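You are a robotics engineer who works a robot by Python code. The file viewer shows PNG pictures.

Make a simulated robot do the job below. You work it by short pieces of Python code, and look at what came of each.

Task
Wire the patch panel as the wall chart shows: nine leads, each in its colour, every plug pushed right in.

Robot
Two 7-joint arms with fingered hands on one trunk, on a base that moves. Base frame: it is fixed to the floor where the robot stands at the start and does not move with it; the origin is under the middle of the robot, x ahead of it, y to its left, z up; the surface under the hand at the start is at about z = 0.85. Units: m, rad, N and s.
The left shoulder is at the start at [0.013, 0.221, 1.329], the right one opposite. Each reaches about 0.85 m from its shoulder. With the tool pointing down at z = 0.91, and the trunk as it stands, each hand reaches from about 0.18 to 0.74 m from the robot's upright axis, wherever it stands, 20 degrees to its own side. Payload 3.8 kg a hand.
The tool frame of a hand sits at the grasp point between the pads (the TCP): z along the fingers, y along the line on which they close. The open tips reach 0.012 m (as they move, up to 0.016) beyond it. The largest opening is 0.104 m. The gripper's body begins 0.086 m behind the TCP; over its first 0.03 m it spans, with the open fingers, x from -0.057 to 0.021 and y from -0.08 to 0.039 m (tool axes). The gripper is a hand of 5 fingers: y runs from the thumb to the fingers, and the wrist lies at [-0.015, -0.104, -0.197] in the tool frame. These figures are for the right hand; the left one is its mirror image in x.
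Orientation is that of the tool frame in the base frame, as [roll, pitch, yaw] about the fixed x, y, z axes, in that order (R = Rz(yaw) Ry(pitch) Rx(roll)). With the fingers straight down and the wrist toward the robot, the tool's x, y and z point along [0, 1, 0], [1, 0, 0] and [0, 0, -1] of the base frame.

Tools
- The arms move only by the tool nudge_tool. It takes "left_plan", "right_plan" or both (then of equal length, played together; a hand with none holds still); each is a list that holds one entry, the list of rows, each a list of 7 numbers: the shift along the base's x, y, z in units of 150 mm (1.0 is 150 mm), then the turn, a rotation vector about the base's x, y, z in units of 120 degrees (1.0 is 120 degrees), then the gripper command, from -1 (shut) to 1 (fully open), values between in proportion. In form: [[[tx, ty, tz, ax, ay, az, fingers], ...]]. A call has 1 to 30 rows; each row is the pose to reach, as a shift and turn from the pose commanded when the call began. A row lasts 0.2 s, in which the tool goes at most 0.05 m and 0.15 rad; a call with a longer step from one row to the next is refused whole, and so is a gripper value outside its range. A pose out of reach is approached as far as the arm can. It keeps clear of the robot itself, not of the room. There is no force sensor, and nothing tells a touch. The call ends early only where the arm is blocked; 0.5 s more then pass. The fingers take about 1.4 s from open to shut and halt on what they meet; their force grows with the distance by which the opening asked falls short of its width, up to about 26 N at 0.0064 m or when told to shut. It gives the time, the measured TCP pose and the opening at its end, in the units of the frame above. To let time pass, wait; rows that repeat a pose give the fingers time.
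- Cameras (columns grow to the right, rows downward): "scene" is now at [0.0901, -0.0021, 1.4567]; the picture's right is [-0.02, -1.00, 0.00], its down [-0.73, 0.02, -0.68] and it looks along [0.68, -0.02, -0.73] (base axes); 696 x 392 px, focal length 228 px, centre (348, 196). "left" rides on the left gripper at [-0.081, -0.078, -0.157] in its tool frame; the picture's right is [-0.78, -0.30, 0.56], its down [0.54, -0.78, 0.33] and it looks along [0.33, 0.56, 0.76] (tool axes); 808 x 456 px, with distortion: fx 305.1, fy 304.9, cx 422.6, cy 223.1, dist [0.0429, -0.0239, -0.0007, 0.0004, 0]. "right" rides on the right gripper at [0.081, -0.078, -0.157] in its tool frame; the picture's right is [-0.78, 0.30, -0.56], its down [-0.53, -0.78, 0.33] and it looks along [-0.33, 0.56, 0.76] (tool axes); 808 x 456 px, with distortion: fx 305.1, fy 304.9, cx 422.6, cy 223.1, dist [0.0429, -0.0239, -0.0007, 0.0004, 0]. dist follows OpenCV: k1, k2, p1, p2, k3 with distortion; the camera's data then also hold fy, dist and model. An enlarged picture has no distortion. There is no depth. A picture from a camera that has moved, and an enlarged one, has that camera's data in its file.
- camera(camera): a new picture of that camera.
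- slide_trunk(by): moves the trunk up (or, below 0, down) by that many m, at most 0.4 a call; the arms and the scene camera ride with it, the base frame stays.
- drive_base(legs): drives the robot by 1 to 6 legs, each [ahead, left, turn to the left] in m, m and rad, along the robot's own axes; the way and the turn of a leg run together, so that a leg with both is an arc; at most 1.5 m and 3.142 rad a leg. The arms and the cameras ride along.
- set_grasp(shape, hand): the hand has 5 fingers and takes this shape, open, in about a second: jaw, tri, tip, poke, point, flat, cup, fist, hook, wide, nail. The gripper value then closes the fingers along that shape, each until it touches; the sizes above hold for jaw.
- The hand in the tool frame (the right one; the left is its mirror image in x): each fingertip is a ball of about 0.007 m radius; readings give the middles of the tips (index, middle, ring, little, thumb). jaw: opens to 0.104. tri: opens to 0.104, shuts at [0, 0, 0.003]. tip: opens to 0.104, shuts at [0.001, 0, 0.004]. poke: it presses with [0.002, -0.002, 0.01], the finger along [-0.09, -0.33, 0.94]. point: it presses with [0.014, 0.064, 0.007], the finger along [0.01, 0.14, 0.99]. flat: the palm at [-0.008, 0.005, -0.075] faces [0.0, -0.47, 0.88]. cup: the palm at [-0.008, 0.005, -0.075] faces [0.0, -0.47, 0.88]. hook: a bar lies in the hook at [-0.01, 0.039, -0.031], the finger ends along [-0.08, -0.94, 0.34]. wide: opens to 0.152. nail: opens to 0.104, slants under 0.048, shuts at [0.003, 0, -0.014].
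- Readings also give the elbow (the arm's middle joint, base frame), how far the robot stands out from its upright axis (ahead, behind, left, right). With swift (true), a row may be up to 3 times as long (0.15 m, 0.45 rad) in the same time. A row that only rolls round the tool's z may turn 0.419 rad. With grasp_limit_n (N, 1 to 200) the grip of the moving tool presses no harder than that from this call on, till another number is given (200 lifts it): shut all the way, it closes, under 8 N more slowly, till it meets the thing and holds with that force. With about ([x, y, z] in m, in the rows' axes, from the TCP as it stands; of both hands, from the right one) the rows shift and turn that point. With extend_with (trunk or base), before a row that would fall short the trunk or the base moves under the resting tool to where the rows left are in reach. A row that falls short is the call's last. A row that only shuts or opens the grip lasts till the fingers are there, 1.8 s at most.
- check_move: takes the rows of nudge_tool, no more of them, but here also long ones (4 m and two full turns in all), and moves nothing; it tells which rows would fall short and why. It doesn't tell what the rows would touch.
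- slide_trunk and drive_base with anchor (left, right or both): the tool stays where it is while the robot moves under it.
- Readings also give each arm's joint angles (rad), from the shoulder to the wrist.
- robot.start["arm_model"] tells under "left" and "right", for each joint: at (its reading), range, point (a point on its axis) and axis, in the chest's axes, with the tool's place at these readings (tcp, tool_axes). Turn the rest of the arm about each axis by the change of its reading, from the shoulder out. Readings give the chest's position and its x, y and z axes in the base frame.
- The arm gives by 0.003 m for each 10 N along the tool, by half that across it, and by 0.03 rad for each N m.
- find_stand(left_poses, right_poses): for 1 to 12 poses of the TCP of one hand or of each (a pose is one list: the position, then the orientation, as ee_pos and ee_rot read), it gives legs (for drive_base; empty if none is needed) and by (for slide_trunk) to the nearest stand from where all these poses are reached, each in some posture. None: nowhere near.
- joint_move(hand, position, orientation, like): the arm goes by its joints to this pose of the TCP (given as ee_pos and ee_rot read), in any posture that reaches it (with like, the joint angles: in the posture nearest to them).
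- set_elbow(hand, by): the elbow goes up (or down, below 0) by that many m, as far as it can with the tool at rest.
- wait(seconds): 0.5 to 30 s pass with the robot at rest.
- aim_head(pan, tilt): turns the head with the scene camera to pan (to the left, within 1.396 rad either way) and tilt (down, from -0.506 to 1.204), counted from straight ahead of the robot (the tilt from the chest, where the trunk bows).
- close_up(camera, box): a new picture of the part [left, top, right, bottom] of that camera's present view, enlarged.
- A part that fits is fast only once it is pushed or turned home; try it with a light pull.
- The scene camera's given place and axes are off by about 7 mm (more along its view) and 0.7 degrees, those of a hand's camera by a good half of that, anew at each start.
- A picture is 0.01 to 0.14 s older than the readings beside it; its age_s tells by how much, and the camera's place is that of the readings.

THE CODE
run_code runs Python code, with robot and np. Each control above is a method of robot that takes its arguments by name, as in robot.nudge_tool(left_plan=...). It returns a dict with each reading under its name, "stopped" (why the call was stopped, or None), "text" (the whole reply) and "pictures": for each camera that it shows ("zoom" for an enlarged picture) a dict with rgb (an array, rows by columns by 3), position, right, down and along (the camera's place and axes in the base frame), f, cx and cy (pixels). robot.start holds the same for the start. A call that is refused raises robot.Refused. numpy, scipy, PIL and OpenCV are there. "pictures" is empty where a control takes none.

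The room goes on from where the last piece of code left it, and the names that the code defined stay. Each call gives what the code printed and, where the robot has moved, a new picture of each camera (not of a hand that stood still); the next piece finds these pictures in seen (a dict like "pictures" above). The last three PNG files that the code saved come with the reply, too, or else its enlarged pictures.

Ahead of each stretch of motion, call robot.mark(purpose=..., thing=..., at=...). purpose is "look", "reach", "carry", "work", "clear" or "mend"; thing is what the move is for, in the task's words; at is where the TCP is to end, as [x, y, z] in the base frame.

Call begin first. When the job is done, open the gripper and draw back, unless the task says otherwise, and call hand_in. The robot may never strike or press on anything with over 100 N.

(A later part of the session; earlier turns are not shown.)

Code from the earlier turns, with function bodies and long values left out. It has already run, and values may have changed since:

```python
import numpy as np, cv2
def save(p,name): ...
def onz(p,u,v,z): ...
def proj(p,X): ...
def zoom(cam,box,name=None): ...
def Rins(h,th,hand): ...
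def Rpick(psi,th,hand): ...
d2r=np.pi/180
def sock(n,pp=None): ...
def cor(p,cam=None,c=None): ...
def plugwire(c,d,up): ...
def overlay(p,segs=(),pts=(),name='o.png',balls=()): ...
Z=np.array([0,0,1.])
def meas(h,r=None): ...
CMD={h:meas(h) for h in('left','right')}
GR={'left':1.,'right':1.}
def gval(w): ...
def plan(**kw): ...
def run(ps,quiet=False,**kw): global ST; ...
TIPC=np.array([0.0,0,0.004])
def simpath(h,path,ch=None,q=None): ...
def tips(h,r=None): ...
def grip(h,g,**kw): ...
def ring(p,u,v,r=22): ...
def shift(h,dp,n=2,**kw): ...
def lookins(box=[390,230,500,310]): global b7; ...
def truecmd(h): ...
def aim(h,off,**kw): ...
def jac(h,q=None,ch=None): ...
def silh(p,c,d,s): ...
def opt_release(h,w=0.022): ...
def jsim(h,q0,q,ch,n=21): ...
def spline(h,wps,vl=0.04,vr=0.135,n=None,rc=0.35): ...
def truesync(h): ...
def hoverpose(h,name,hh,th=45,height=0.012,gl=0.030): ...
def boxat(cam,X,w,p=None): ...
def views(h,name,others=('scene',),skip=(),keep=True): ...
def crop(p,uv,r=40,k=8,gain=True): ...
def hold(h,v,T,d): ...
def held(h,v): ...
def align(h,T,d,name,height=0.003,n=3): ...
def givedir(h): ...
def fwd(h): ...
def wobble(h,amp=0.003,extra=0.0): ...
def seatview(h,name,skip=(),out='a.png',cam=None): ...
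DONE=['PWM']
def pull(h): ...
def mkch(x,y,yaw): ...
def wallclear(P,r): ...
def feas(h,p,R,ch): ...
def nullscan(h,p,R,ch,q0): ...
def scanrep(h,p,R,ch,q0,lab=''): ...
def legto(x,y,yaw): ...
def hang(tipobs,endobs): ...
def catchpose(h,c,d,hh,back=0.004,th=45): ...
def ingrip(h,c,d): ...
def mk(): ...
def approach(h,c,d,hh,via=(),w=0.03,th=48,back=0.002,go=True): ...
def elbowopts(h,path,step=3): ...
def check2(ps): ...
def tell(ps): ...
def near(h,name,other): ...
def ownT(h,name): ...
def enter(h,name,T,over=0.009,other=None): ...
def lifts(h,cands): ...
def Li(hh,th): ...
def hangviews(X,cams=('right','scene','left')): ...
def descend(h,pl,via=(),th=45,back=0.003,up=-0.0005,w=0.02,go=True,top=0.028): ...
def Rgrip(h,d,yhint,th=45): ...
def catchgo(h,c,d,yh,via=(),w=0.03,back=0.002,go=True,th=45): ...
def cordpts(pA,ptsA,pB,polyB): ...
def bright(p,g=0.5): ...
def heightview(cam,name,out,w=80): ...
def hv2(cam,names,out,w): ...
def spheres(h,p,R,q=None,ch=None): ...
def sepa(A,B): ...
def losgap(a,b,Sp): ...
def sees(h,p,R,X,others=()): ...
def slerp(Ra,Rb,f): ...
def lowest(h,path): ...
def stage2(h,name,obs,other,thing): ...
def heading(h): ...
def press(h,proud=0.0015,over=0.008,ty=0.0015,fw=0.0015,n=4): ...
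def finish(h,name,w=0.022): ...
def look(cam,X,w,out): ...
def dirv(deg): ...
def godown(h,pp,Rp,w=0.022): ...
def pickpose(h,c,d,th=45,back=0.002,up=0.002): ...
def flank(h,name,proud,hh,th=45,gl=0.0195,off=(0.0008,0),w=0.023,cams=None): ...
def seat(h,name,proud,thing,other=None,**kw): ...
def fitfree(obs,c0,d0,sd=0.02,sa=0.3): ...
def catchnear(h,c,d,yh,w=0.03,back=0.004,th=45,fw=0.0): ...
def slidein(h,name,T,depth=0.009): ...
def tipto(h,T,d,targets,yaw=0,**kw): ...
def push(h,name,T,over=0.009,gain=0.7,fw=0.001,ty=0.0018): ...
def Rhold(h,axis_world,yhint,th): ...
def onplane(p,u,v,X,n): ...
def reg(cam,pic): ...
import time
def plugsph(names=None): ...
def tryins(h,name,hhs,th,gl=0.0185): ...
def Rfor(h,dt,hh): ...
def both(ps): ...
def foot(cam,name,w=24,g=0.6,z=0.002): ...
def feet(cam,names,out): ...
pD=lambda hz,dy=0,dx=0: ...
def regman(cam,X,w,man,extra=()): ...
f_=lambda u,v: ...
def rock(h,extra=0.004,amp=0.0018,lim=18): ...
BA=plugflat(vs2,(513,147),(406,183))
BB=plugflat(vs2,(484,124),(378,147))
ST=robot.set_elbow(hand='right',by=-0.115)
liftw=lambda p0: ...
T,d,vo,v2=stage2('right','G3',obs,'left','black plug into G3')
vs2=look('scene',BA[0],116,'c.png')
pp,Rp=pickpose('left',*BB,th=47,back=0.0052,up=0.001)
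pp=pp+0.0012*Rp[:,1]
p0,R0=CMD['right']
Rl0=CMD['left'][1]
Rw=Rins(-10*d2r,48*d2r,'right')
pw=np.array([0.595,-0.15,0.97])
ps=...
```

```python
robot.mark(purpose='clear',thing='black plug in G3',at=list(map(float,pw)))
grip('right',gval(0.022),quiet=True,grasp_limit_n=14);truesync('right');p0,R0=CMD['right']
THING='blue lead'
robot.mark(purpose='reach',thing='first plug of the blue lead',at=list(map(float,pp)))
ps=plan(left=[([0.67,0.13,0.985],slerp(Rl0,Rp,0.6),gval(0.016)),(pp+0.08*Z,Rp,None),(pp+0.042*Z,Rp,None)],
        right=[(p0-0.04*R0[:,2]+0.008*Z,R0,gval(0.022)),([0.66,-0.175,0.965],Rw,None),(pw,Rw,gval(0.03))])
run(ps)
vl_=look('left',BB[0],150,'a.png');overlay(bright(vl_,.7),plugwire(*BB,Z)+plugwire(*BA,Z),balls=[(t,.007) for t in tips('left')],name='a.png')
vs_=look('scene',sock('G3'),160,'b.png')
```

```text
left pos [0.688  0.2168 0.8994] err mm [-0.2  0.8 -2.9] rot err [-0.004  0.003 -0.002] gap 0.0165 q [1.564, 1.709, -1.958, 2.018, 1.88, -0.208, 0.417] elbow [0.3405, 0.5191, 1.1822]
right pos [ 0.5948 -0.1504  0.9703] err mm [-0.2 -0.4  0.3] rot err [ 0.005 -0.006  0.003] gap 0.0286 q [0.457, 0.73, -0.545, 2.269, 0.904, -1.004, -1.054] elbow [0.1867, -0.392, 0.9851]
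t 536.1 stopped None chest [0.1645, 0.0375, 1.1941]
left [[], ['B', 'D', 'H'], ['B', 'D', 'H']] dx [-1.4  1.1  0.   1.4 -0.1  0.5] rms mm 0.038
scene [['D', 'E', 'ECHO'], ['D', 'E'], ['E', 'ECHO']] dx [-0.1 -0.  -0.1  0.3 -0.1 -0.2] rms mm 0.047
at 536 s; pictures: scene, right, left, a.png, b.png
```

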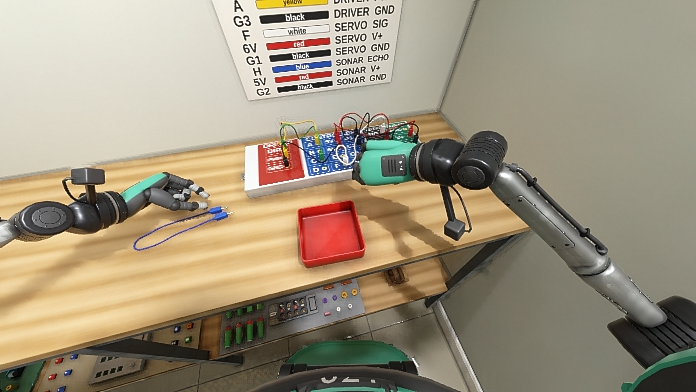

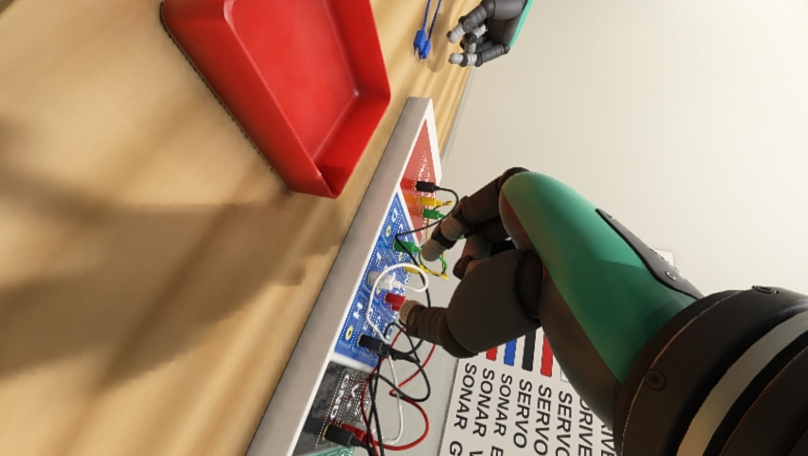

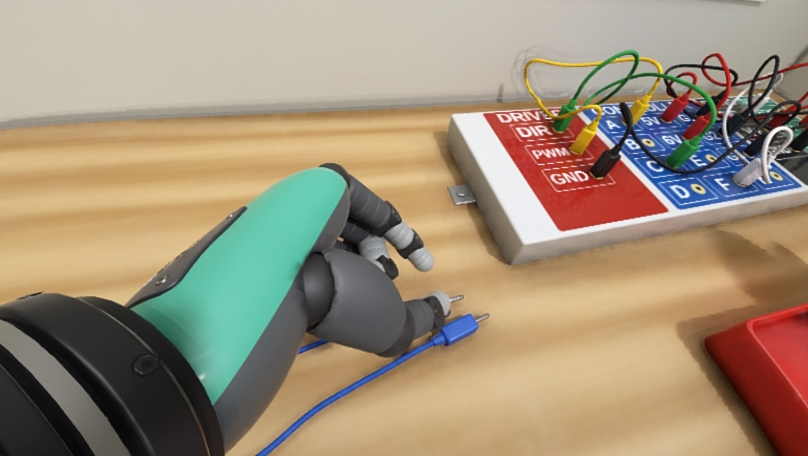

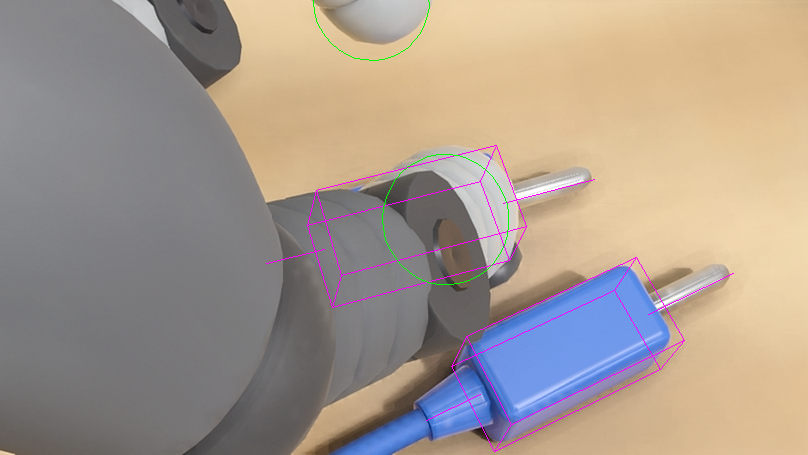

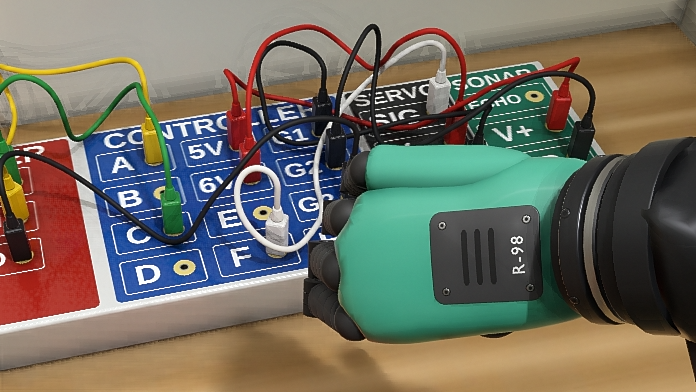

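```python
pp=pp+np.array([0.0005,0.0003,0.0005])
godown('left',pp,Rp,w=0.016)
ingrip('left',*BB)
v=cor(zoom('left',[360,230,495,330]),'left');overlay(bright(v,.7),plugwire(*BB,Z)+plugwire(*BA,Z),balls=[(t,.007) for t in tips('left')],name='a.png')
print(tips('left'))
vs_=look('scene',BB[0],116,'b.png')
Rh=Rpick(-90*d2r,47*d2r,'left');top=np.array([0.637,-0.20,1.293])
liftw=lambda p0:[(p0+0.05*Z,Rp,-1),([0.675,0.215,1.10],Rp,None),([0.66,0.15,1.285],Rh,None),([0.645,0.0,1.297],Rh,None),(top,Rh,None)]
ps=plan(left=liftw(pp),vl=0.033);print(tell(ps))
for (p,R,g),x in zip(ps['left'],simpath('left',ps['left'])): print(p.round(3),x[0].round(2))
```

```text
left pos [0.6885 0.2163 0.8621] err mm [-0.2  0.   1.3] rot err [-0.005  0.001 -0.004] gap 0.017 q [1.635, 1.634, -2.142, 1.939, 2.262, -0.108, 0.012] elbow [0.355, 0.5191, 1.1758]
right pos [ 0.5946 -0.1504  0.9706] err mm [-0.4 -0.4  0.6] rot err [ 0.005 -0.007  0.003] gap 0.0286 q [0.459, 0.73, -0.545, 2.269, 0.904, -1.004, -1.056] elbow [0.1867, -0.392, 0.9851]
t 537.2 stopped None chest [0.164, 0.0373, 1.1941]
plug centre from pinch: ahead 2.9, to index -1.0, below 5.6 mm
(array([0.7033, 0.2133, 0.8587]), array([0.6726, 0.214 , 0.8599]))
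scene [[], ['D'], ['E', 'ECHO']] dx [-0.1  0.  -0.3  0.3  0.  -0.2] rms mm 0.039
every row is in reach
left 25 rows | sim err 0.000 clear 0.094 at 24 [0.5379 0.25   1.3019] end q [ 2.05  0.42 -1.31  1.67  1.24 -1.32  1.9 ] elbow [0.5379 0.25   1.3019]
True
[0.689 0.216 0.877] [ 1.53  1.66 -2.    1.98  1.98 -0.14  0.31]
[0.688 0.216 0.91 ] [ 1.52  1.72 -1.89  2.04  1.81 -0.23  0.5 ]
[0.686 0.216 0.943] [ 1.54  1.77 -1.81  2.09  1.76 -0.32  0.58]
[0.684 0.216 0.976] [ 1.57  1.82 -1.74  2.13  1.75 -0.41  0.64]
[0.682 0.216 1.008] [ 1.61  1.85 -1.67  2.17  1.75 -0.5   0.68]
[0.679 0.215 1.041] [ 1.64  1.87 -1.6   2.19  1.77 -0.6   0.72]
[0.677 0.215 1.074] [ 1.68  1.88 -1.53  2.2   1.8  -0.69  0.75]
[0.674 0.211 1.106] [ 1.72  1.87 -1.46  2.2   1.81 -0.78  0.81]
[0.672 0.202 1.137] [ 1.75  1.83 -1.38  2.2   1.8  -0.86  0.89]
[0.669 0.191 1.168] [ 1.78  1.78 -1.31  2.19  1.8  -0.94  0.97]
[0.667 0.18  1.199] [ 1.82  1.72 -1.24  2.17  1.79 -1.03  1.05]
[0.664 0.169 1.23 ] [ 1.85  1.64 -1.18  2.14  1.78 -1.11  1.12]
[0.662 0.159 1.261] [ 1.89  1.56 -1.13  2.1   1.77 -1.2   1.18]
[0.659 0.14  1.282] [ 1.93  1.47 -1.1   2.07  1.74 -1.27  1.26]
[0.656 0.111 1.288] [ 1.94  1.38 -1.1   2.07  1.69 -1.28  1.35]
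[0.653 0.078 1.291] [ 1.95  1.29 -1.11  2.08  1.63 -1.3   1.44]
[0.65  0.046 1.293] [ 1.97  1.19 -1.12  2.07  1.57 -1.31  1.53]
[0.646 0.013 1.296] [ 1.98  1.09 -1.14  2.05  1.52 -1.33  1.61]
[ 0.644 -0.02   1.297] [ 2.    0.98 -1.17  2.02  1.46 -1.34  1.68]
[ 0.643 -0.052  1.296] [ 2.01  0.88 -1.2   1.98  1.41 -1.34  1.74]
[ 0.642 -0.085  1.295] [ 2.02  0.78 -1.23  1.93  1.36 -1.34  1.79]
[ 0.64  -0.118  1.295] [ 2.03  0.67 -1.25  1.87  1.32 -1.34  1.83]
[ 0.639 -0.151  1.294] [ 2.04  0.57 -1.28  1.8   1.29 -1.34  1.86]
[ 0.638 -0.184  1.293] [ 2.05  0.47 -1.3   1.72  1.26 -1.33  1.89]
[ 0.637 -0.2    1.293] [ 2.05  0.42 -1.31  1.67  1.24 -1.32  1.9 ]
at 537 s; pictures: scene, left, a.png, b.png
```

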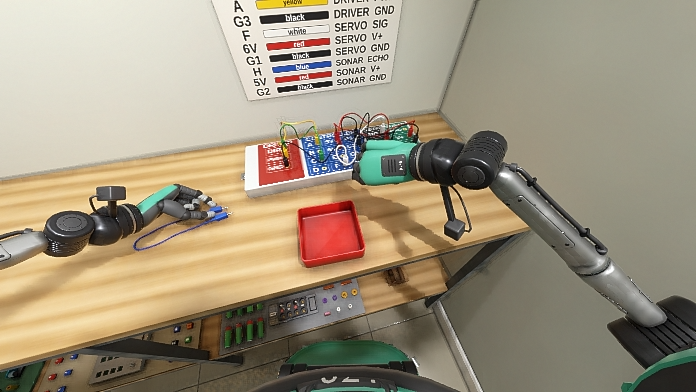

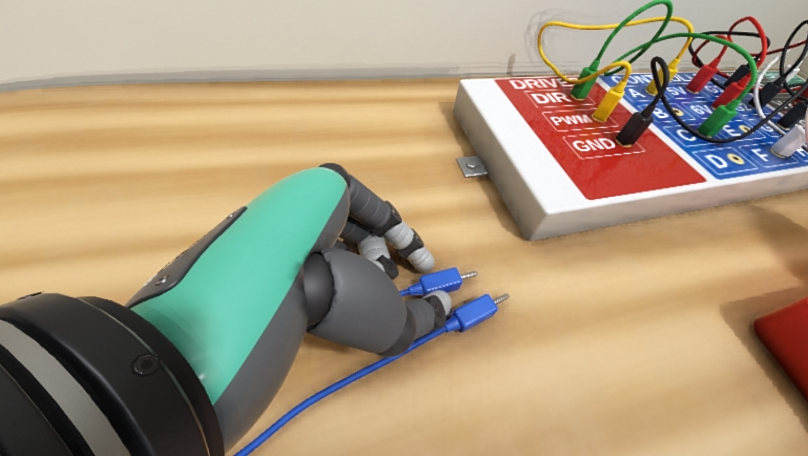

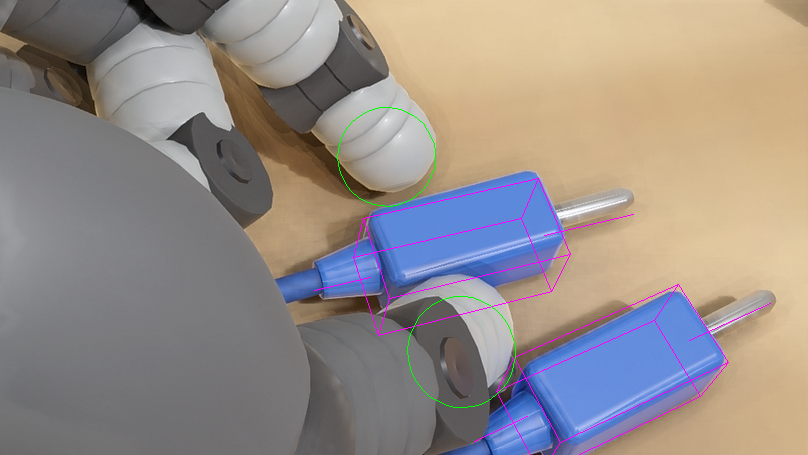

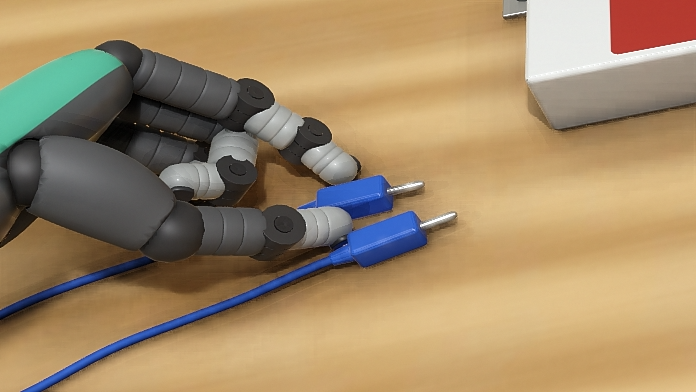

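```python
truesync('left');p0=pp-0.002*Z+0.0005*BB[1]
run({'left':[(p0,Rp,GR['left']),(p0,Rp,-1)]},grasp_limit_n=14,quiet=True)
print(ST['left_fingertips'][0],ST['left_fingertips'][4],tips('left'))
v=cor(zoom('left',[360,230,495,330]),'left');save(v,'a.png')
t_=tips('left');sep_=np.linalg.norm(t_[0]-t_[1]);print('tip distance',sep_)
if 0.018<sep_<0.027:
    robot.mark(purpose='carry',thing='blue lead',at=list(map(float,top)))
    run(plan(left=liftw(p0),vl=0.031));print(ST['left_fingertips'][0],ST['left_fingertips'][4])
    v=cor(zoom('left',[360,230,495,330]),'left');save(v,'b.png')
    p=robot.camera(camera='right')['pictures']['right'];save(p,'c.png')
```

```text
[-0.0014, 0.0111, 0.0052] [-0.0025, -0.0131, 0.0039] (array([0.7018, 0.2119, 0.8584]), array([0.6777, 0.2129, 0.86  ]))
tip distance 0.02425984336305569
left pos [ 0.6357 -0.2002  1.2929] err mm [-1.3 -0.2 -0.1] rot err [-0.001  0.007 -0.001] gap 0.0088 q [2.063, 0.421, -1.325, 1.674, 1.26, -1.312, 1.901] elbow [0.5371, 0.2525, 1.3056]
right pos [ 0.595  -0.1506  0.9702] err mm [ 0.  -0.6  0.2] rot err [ 0.006 -0.004 -0.006] gap 0.0286 q [0.457, 0.726, -0.546, 2.272, 0.89, -1.009, -1.042] elbow [0.1834, -0.3905, 0.9852]
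t 544.0 stopped None chest [0.1649, 0.0363, 1.1947]
[-0.0007, 0.0101, 0.0039] [-0.0019, -0.0122, 0.0033]
at 545 s; pictures: scene, left, a.png, b.png, c.png
```

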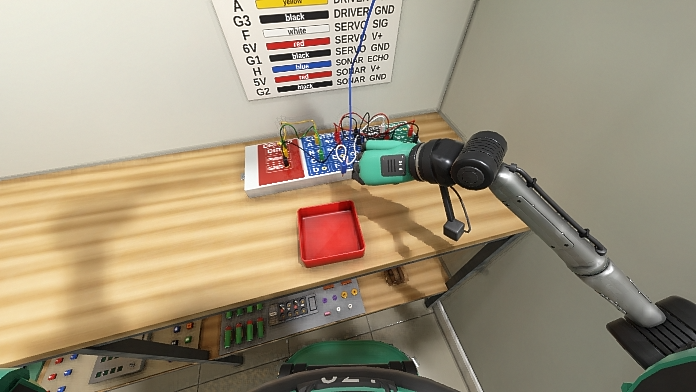

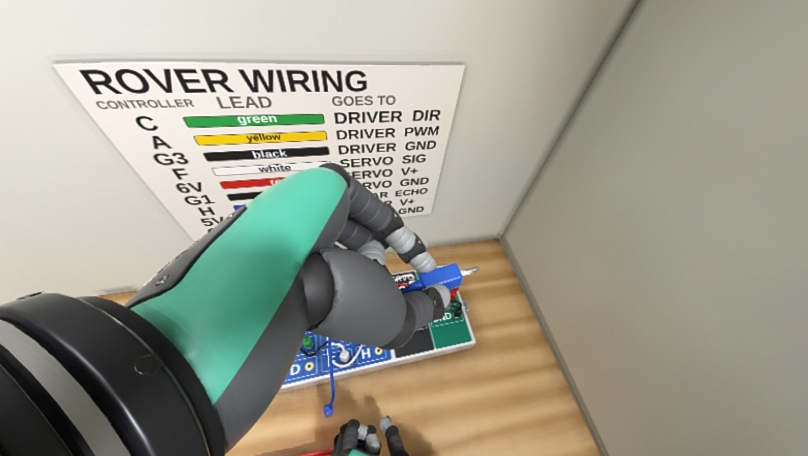

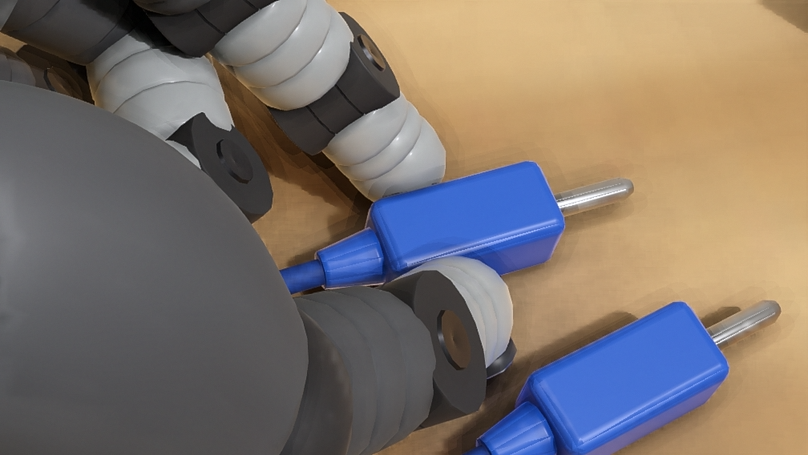

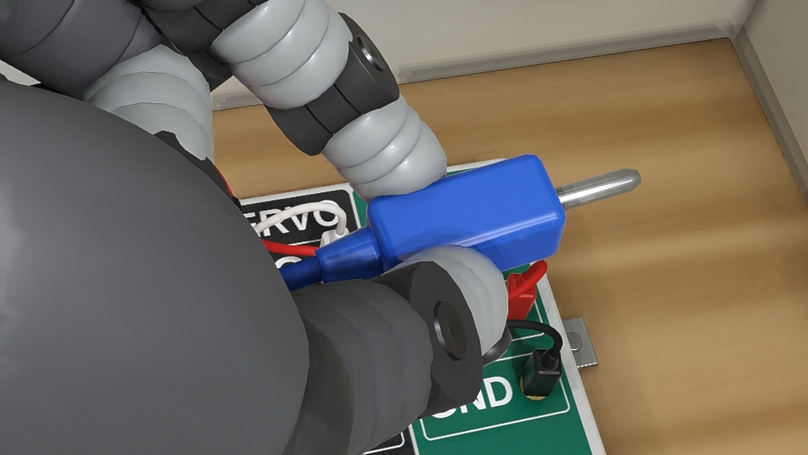

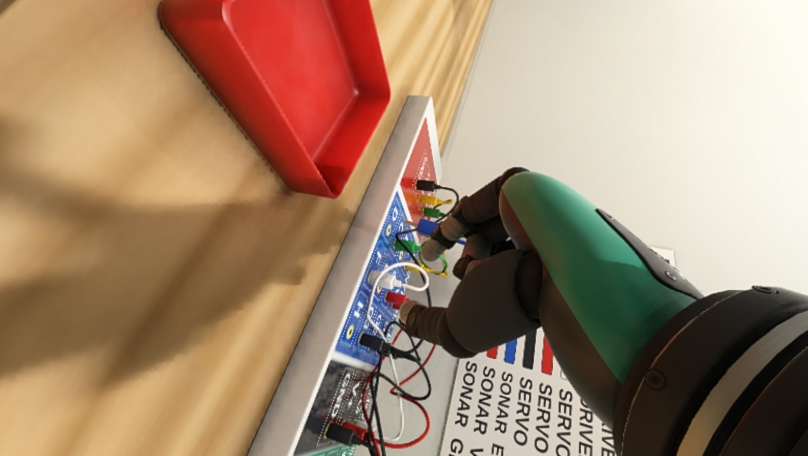

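```python
for i in range(4):
    time.sleep(2.2);r_=robot.camera(camera='left')
X=np.array([0.64,-0.142,0.945])
vs=hangviews(X,cams=('left','right'))
time.sleep(0.3)
v2=cor(zoom('right',boxat('right',X,135)),'right');save(v2,'c.png')
```

```text
left [['D'], ['D', 'H']] dx [-0.2  0.2  0.6  0.3 -0.3 -0.5] rms mm 0.032
right [[], ['D', 'H']] dx [-0.1  0.8  0.2 -1.3  0.2  0.7] rms mm 0.017
at 548 s; pictures: a.png, b.png, c.png
```

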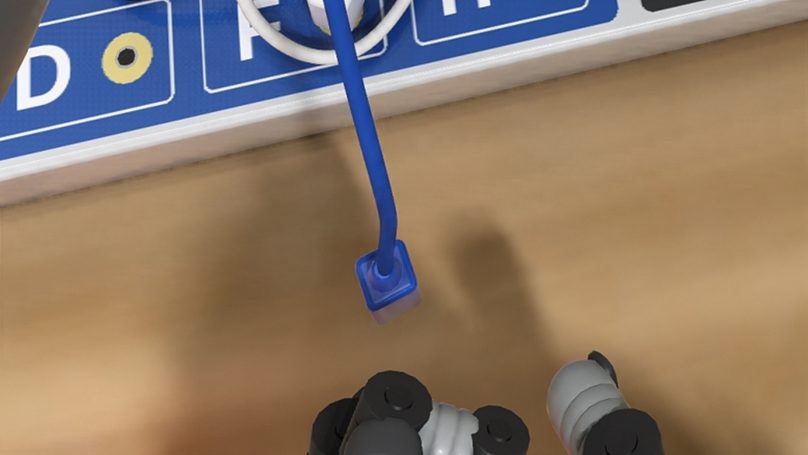

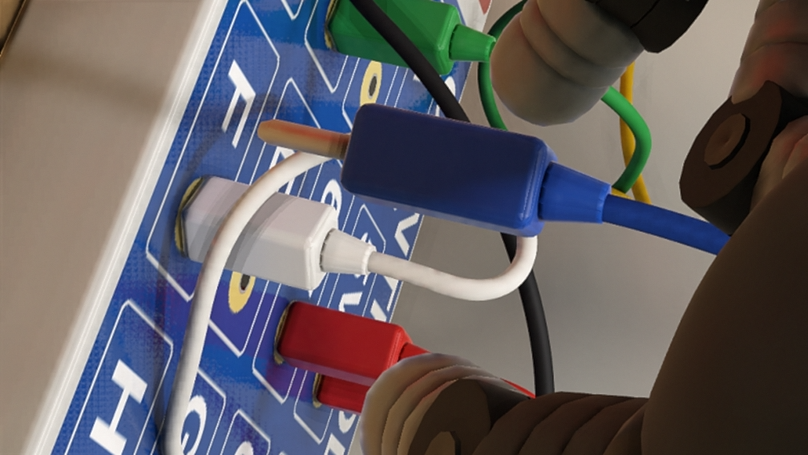

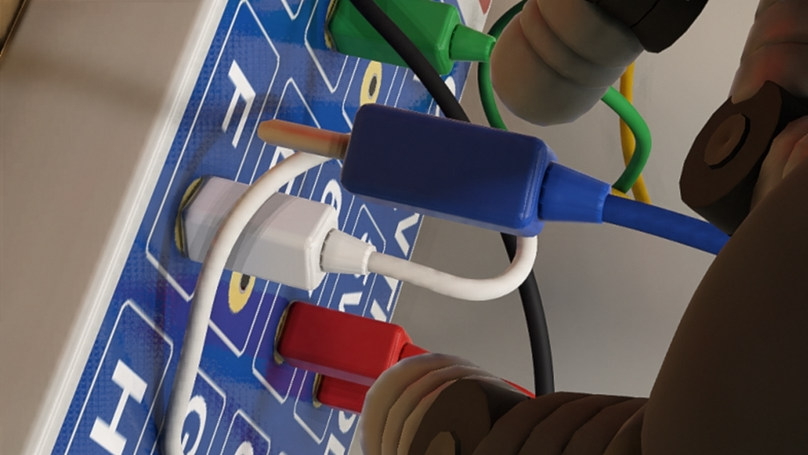

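```python
vl_,vr_=vs
c,d=fitfree([(vr_,0,(257,129)),(vr_,0.014,(351,147)),(vr_,0.048,(606,203)),(vl_,0.040,(386,275)),(vl_,0.048,(384,269)),(vl_,0.014,(392,290))],X,-Z)
A_=onz(vl_,371,312,c[2]+0.013);B_=onz(vl_,418,289,c[2]+0.013);print(np.degrees(np.arctan2(*(A_-B_)[1::-1])))
yh=(A_-B_)/np.linalg.norm(B_-A_)
overlay(crop(vl_,proj(vl_,c),r=70,k=5),plugwire(c,d,yh),name='a.png');overlay(bright(vr_,.6),plugwire(c,d,yh),name='b.png')
truesync('right')
for hh in (5,10,15):
    yh_=np.array([-np.sin(hh*d2r),np.cos(hh*d2r),0])
    R=Rgrip('right',d,yh_,48);hv=R[:,2]-(R[:,2]@d)*d;hv/=np.linalg.norm(hv);pc=c-0.005*d-R@TIPC;g=gval(0.03)
    path=[(p,R_,g) for p,R_,_ in spline('right',[(pc-0.028*hv,R,g)])]+[(pc-f*hv,R,g) for f in(0.012,0.003,0)]
    print(hh,tell({'right':path}))
```

```text
res [-0.2 -0.6  1.4  0.8 -1.1 -0.  -0.1 -0.4 -0.3  0.3  0.5  0.2 -0.5  0.3  0.3  0.   0. ] [ 0.6304 -0.1362  0.9508] [-0.0065 -0.0052 -1.    ]
97.80661964530974
every row is in reach
right 5 rows | sim err 0.000 clear 0.026 at 1 [ 0.1979 -0.4013  1.    ] end q [ 0.62  0.68 -0.63  2.03  1.26 -1.01 -1.45] elbow [ 0.2223 -0.3902  0.9971]
5 True
every row is in reach
right 7 rows | sim err 0.000 clear 0.024 at 2 [ 0.1974 -0.4034  1.0022] end q [ 0.64  0.68 -0.62  1.98  1.37 -1.05 -1.58] elbow [ 0.2271 -0.3909  0.9999]
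10 True
every row is in reach
right 8 rows | sim err 0.000 clear 0.022 at 2 [ 0.1948 -0.4046  1.0029] end q [ 0.67  0.67 -0.62  1.92  1.47 -1.1  -1.7 ] elbow [ 0.2333 -0.3907  1.0027]
15 True
at 548 s; pictures: scene, a.png, b.png
```

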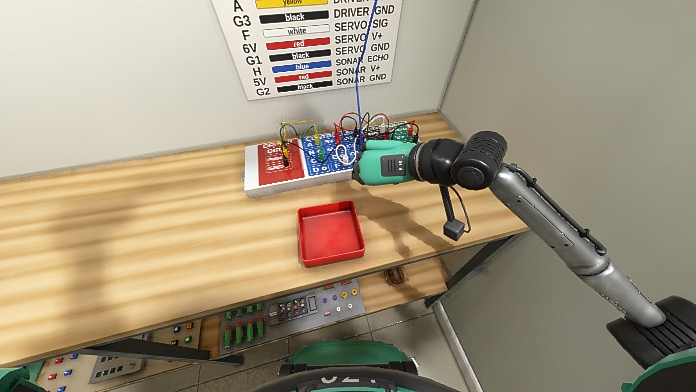

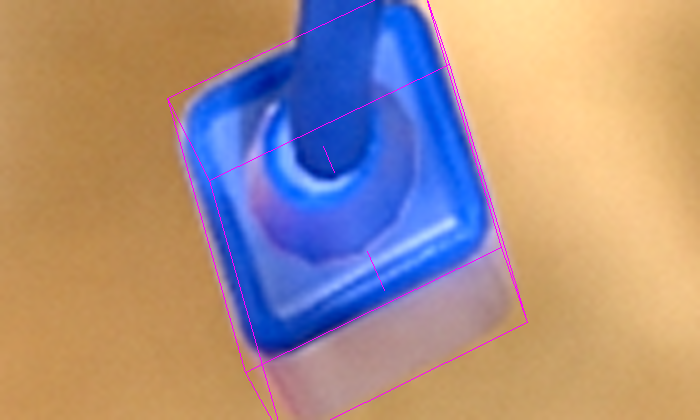

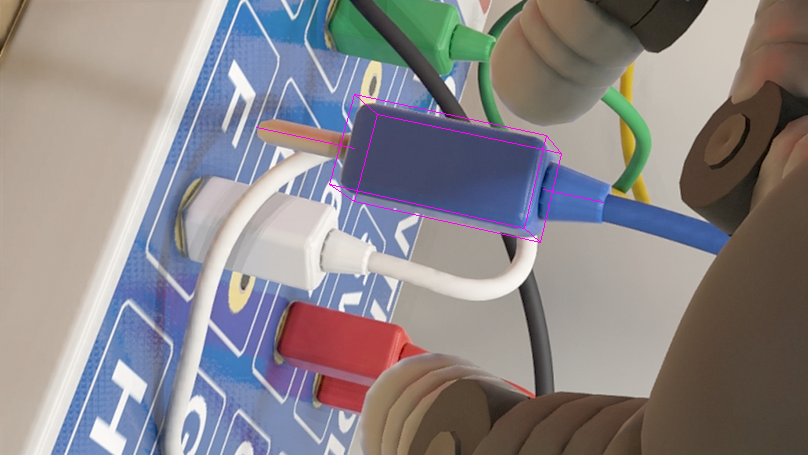

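```python
hh=6;yh_=np.array([-np.sin(hh*d2r),np.cos(hh*d2r),0])
robot.mark(purpose='reach',thing='second plug of the blue lead',at=list(map(float,c+0.004*Z)))
v=catchnear('right',c,d,yh_,th=47,back=0.005,fw=0.0005)
vl2=look('left',c,70,'b.png');overlay(vl2,plugwire(c,d,yh),balls=[(t,.007) for t in tips('right')],name='b.png')
```

```text
every row is in reach
right 7 rows | sim err 0.000 clear 0.027 at 2 [ 0.1983 -0.4     0.9986] end q [ 0.63  0.67 -0.62  2.01  1.28 -1.04 -1.47] elbow [ 0.2266 -0.3884  0.9971]
left pos [ 0.6357 -0.1997  1.2929] err mm [-1.3  0.3 -0.1] rot err [-0.005  0.006  0.   ] gap 0.0098 q [2.063, 0.422, -1.325, 1.677, 1.26, -1.311, 1.902] elbow [0.5371, 0.2525, 1.3056]
right pos [ 0.629  -0.1363  0.9583] err mm [ 0.9  0.1 -0.3] rot err [ 0.005 -0.003 -0.006] gap 0.0286 q [0.634, 0.665, -0.618, 2.004, 1.281, -1.037, -1.468] elbow [0.224, -0.3866, 0.9978]
t 549.7 stopped None chest [0.165, 0.0365, 1.1947]
plug centre from pinch: ahead -0.9, to index 0.6, below 5.4 mm
left [[], ['D', 'H'], ['D', 'H']] dx [-0.4  0.3  0.9  0.1 -0.3  0.1] rms mm 0.03
at 550 s; pictures: scene, right, a.png, b.png
```

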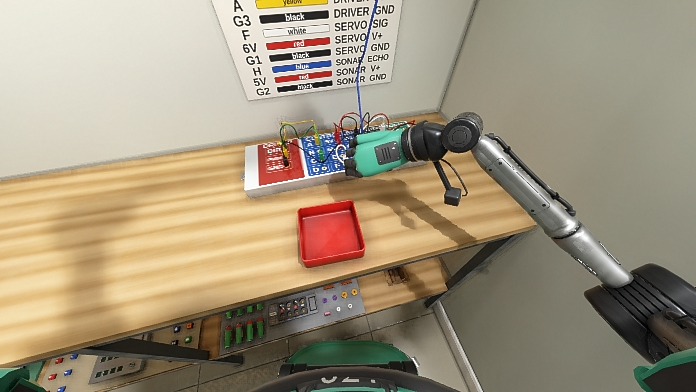

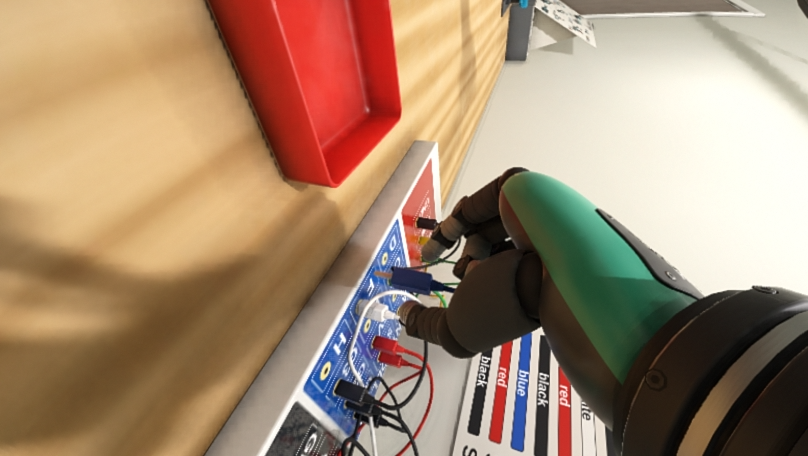

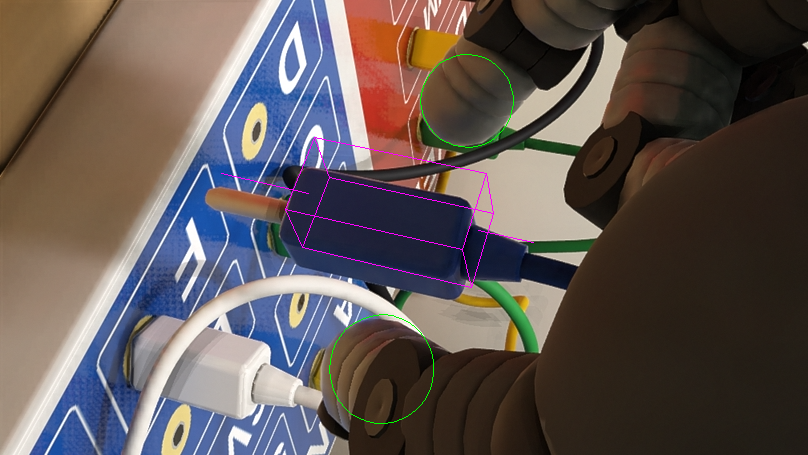

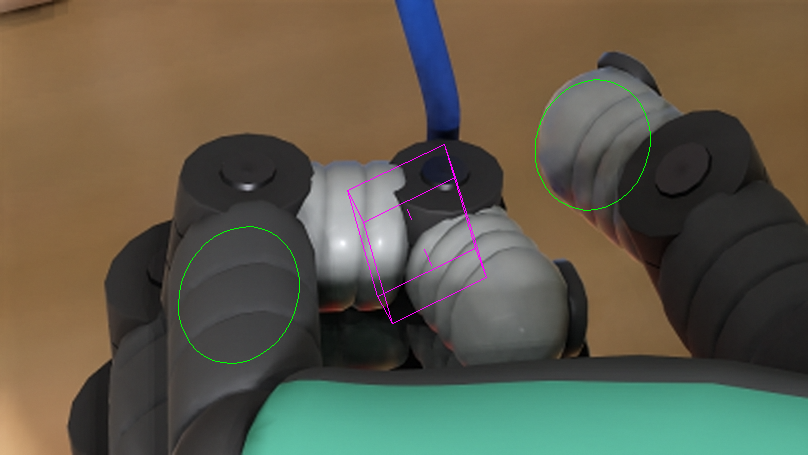

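```python
time.sleep(2.0);robot.camera(camera='right');time.sleep(2.0)
vr=look('right',c,135,'a.png');save(bright(vr,.65),'a.png')
vs_=look('scene',c+0.02*Z,116,'b.png');overlay(vs_,plugwire(c,d,yh),name='b.png')
vl2=look('left',c,100,'c.png')
```

```text
right [['D'], ['D', 'E', 'H'], ['E', 'H']] dx [ 0.1 -0.2 -0.1 -1.   0.5  1.2] rms mm 0.028
scene [['D', 'E'], ['D'], ['E']] dx [-0.2  0.  -0.6  0.3  0.2  0.7] rms mm 0.034
left [[], ['D', 'H'], ['D', 'H']] dx [-0.3  0.2  0.7  0.3 -0.6 -0.6] rms mm 0.074
at 550 s; pictures: a.png, b.png, c.png
```

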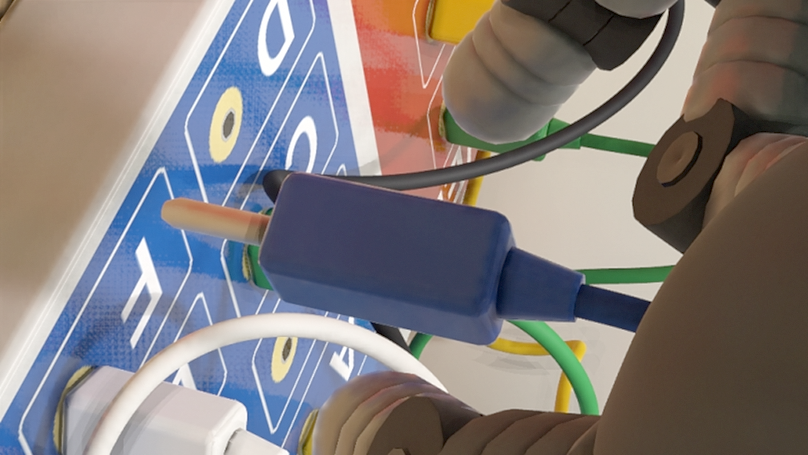

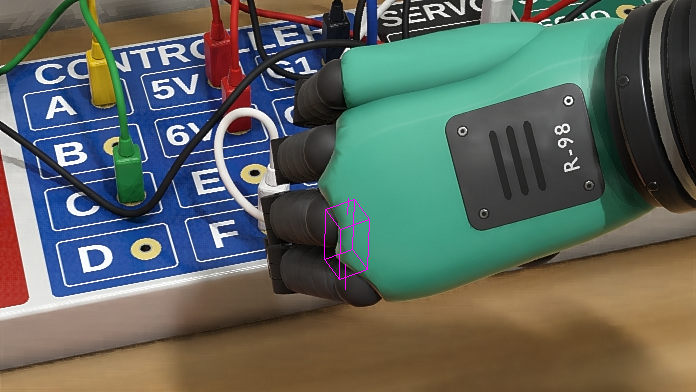

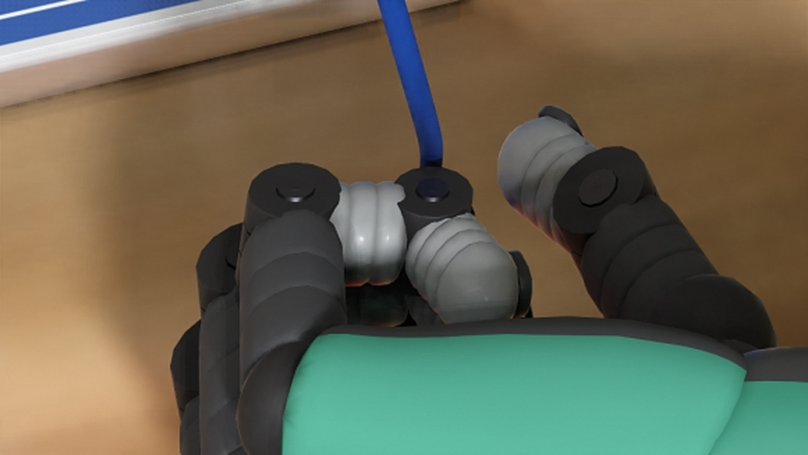

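```python
print(onz(vl_,389,222,1.0),onz(vl2,428,135,1.0),onz(vl_,347,50,1.1),onz(vl2,392,0,1.1))
c2,d2=fitfree([(vr,0,(160,210)),(vr,0.014,(272,232)),(vr,0.048,(579,297)),(vr,0.040,(503,281))],c,d,sd=0.004,sa=0.03)
ingrip('right',c2,d2)
overlay(bright(vr,.65),plugwire(c2,d2,yh),balls=[(t,.007) for t in tips('right')],name='a.png');overlay(vl2,plugwire(c2,d2,yh),balls=[(t,.007) for t in tips('right')],name='c.png')
```

```text
[ 0.6352 -0.1397  1.    ] [ 0.637  -0.1424  1.    ] [ 0.6484 -0.1399  1.1   ] [ 0.6376 -0.1428  1.1   ]
res [-0.5 -0.4  1.1  0.5 -0.7 -0.1  0.2  0.1 -0.4 -1.1 -0.1  0.4 -0.2] [ 0.6288 -0.1408  0.9506] [-0.0018 -0.0186 -0.9998]
plug centre from pinch: ahead -3.0, to index -3.8, below 5.7 mm
at 550 s; pictures: a.png, c.png
```

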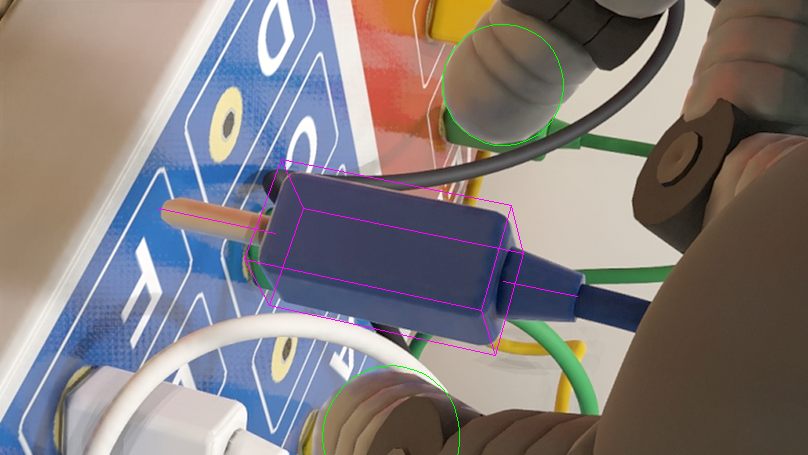

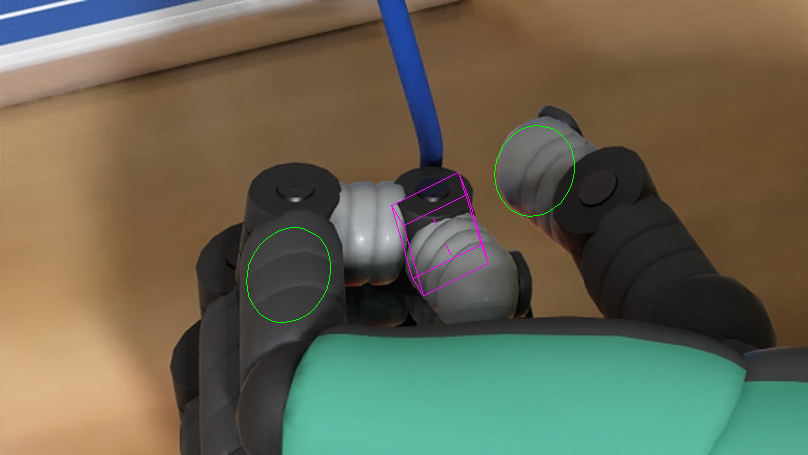

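```python
truesync('right');p0,R0=CMD['right'];hv=heading('right')
p1=p0-0.0009*hv-0.0028*R0[:,1]
run({'right':[(p1,R0,GR['right'])]},quiet=True)
c3=c+np.array([0,-0.0039,-0.0002]);e_=ingrip('right',c3,d)
vr=look('right',c3,135,'a.png');overlay(bright(vr,.65),plugwire(c3,d,yh),balls=[(t,.007) for t in tips('right')],name='a.png')
```

```text
plug centre from pinch: ahead 0.5, to index -0.2, below 6.0 mm
right [['D'], ['D', 'E', 'H'], ['E', 'H']] dx [-0.1  1.4  0.1 -2.7  0.1  0.4] rms mm 0.018
at 550 s; pictures: scene, a.png
```

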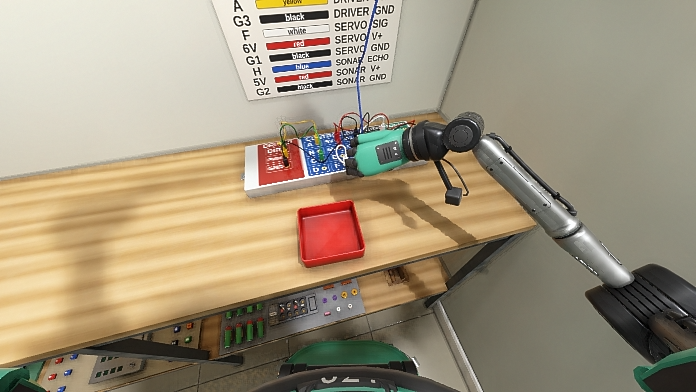

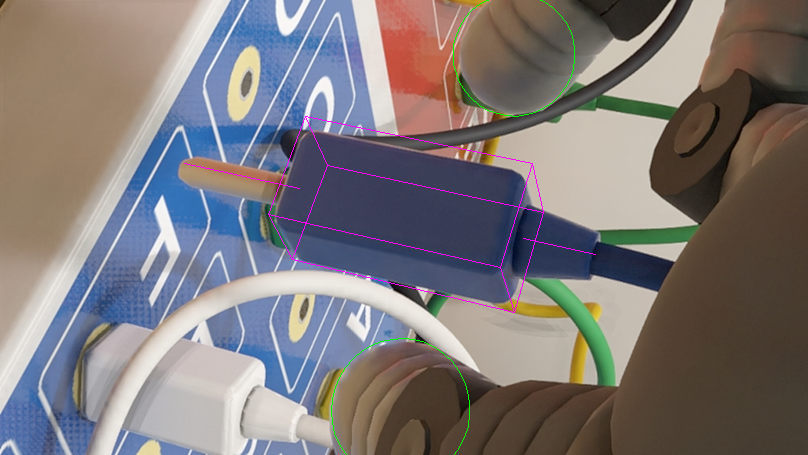

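```python
truesync('right');p0,R0=CMD['right']
run({'right':[(p0-0.0005*Z,R0,-1)]},grasp_limit_n=11,quiet=True);grip('right',-1,quiet=True);print(ST['right_fingertips'][0],ST['right_fingertips'][4])
vr=look('right',c3,135,'a.png');save(bright(vr,.65),'a.png')
vl=cor(zoom('left',[360,230,495,330]),'left');save(vl,'c.png')
vs_=look('scene',sock('ECHO')+0.02*Z,116,'b.png')
```

```text
[0.0019, 0.0104, 0.0041] [0.0, -0.0111, 0.0035]
right [['D'], ['D', 'E', 'H'], ['E', 'H']] dx [-0.5  1.  -0.4 -2.6 -0.2  0.6] rms mm 0.019
scene [['ECHO'], ['D'], ['E']] dx [-0.1 -0.  -0.3  0.2  0.   0.5] rms mm 0.031
at 553 s; pictures: scene, right, a.png, c.png, b.png
```

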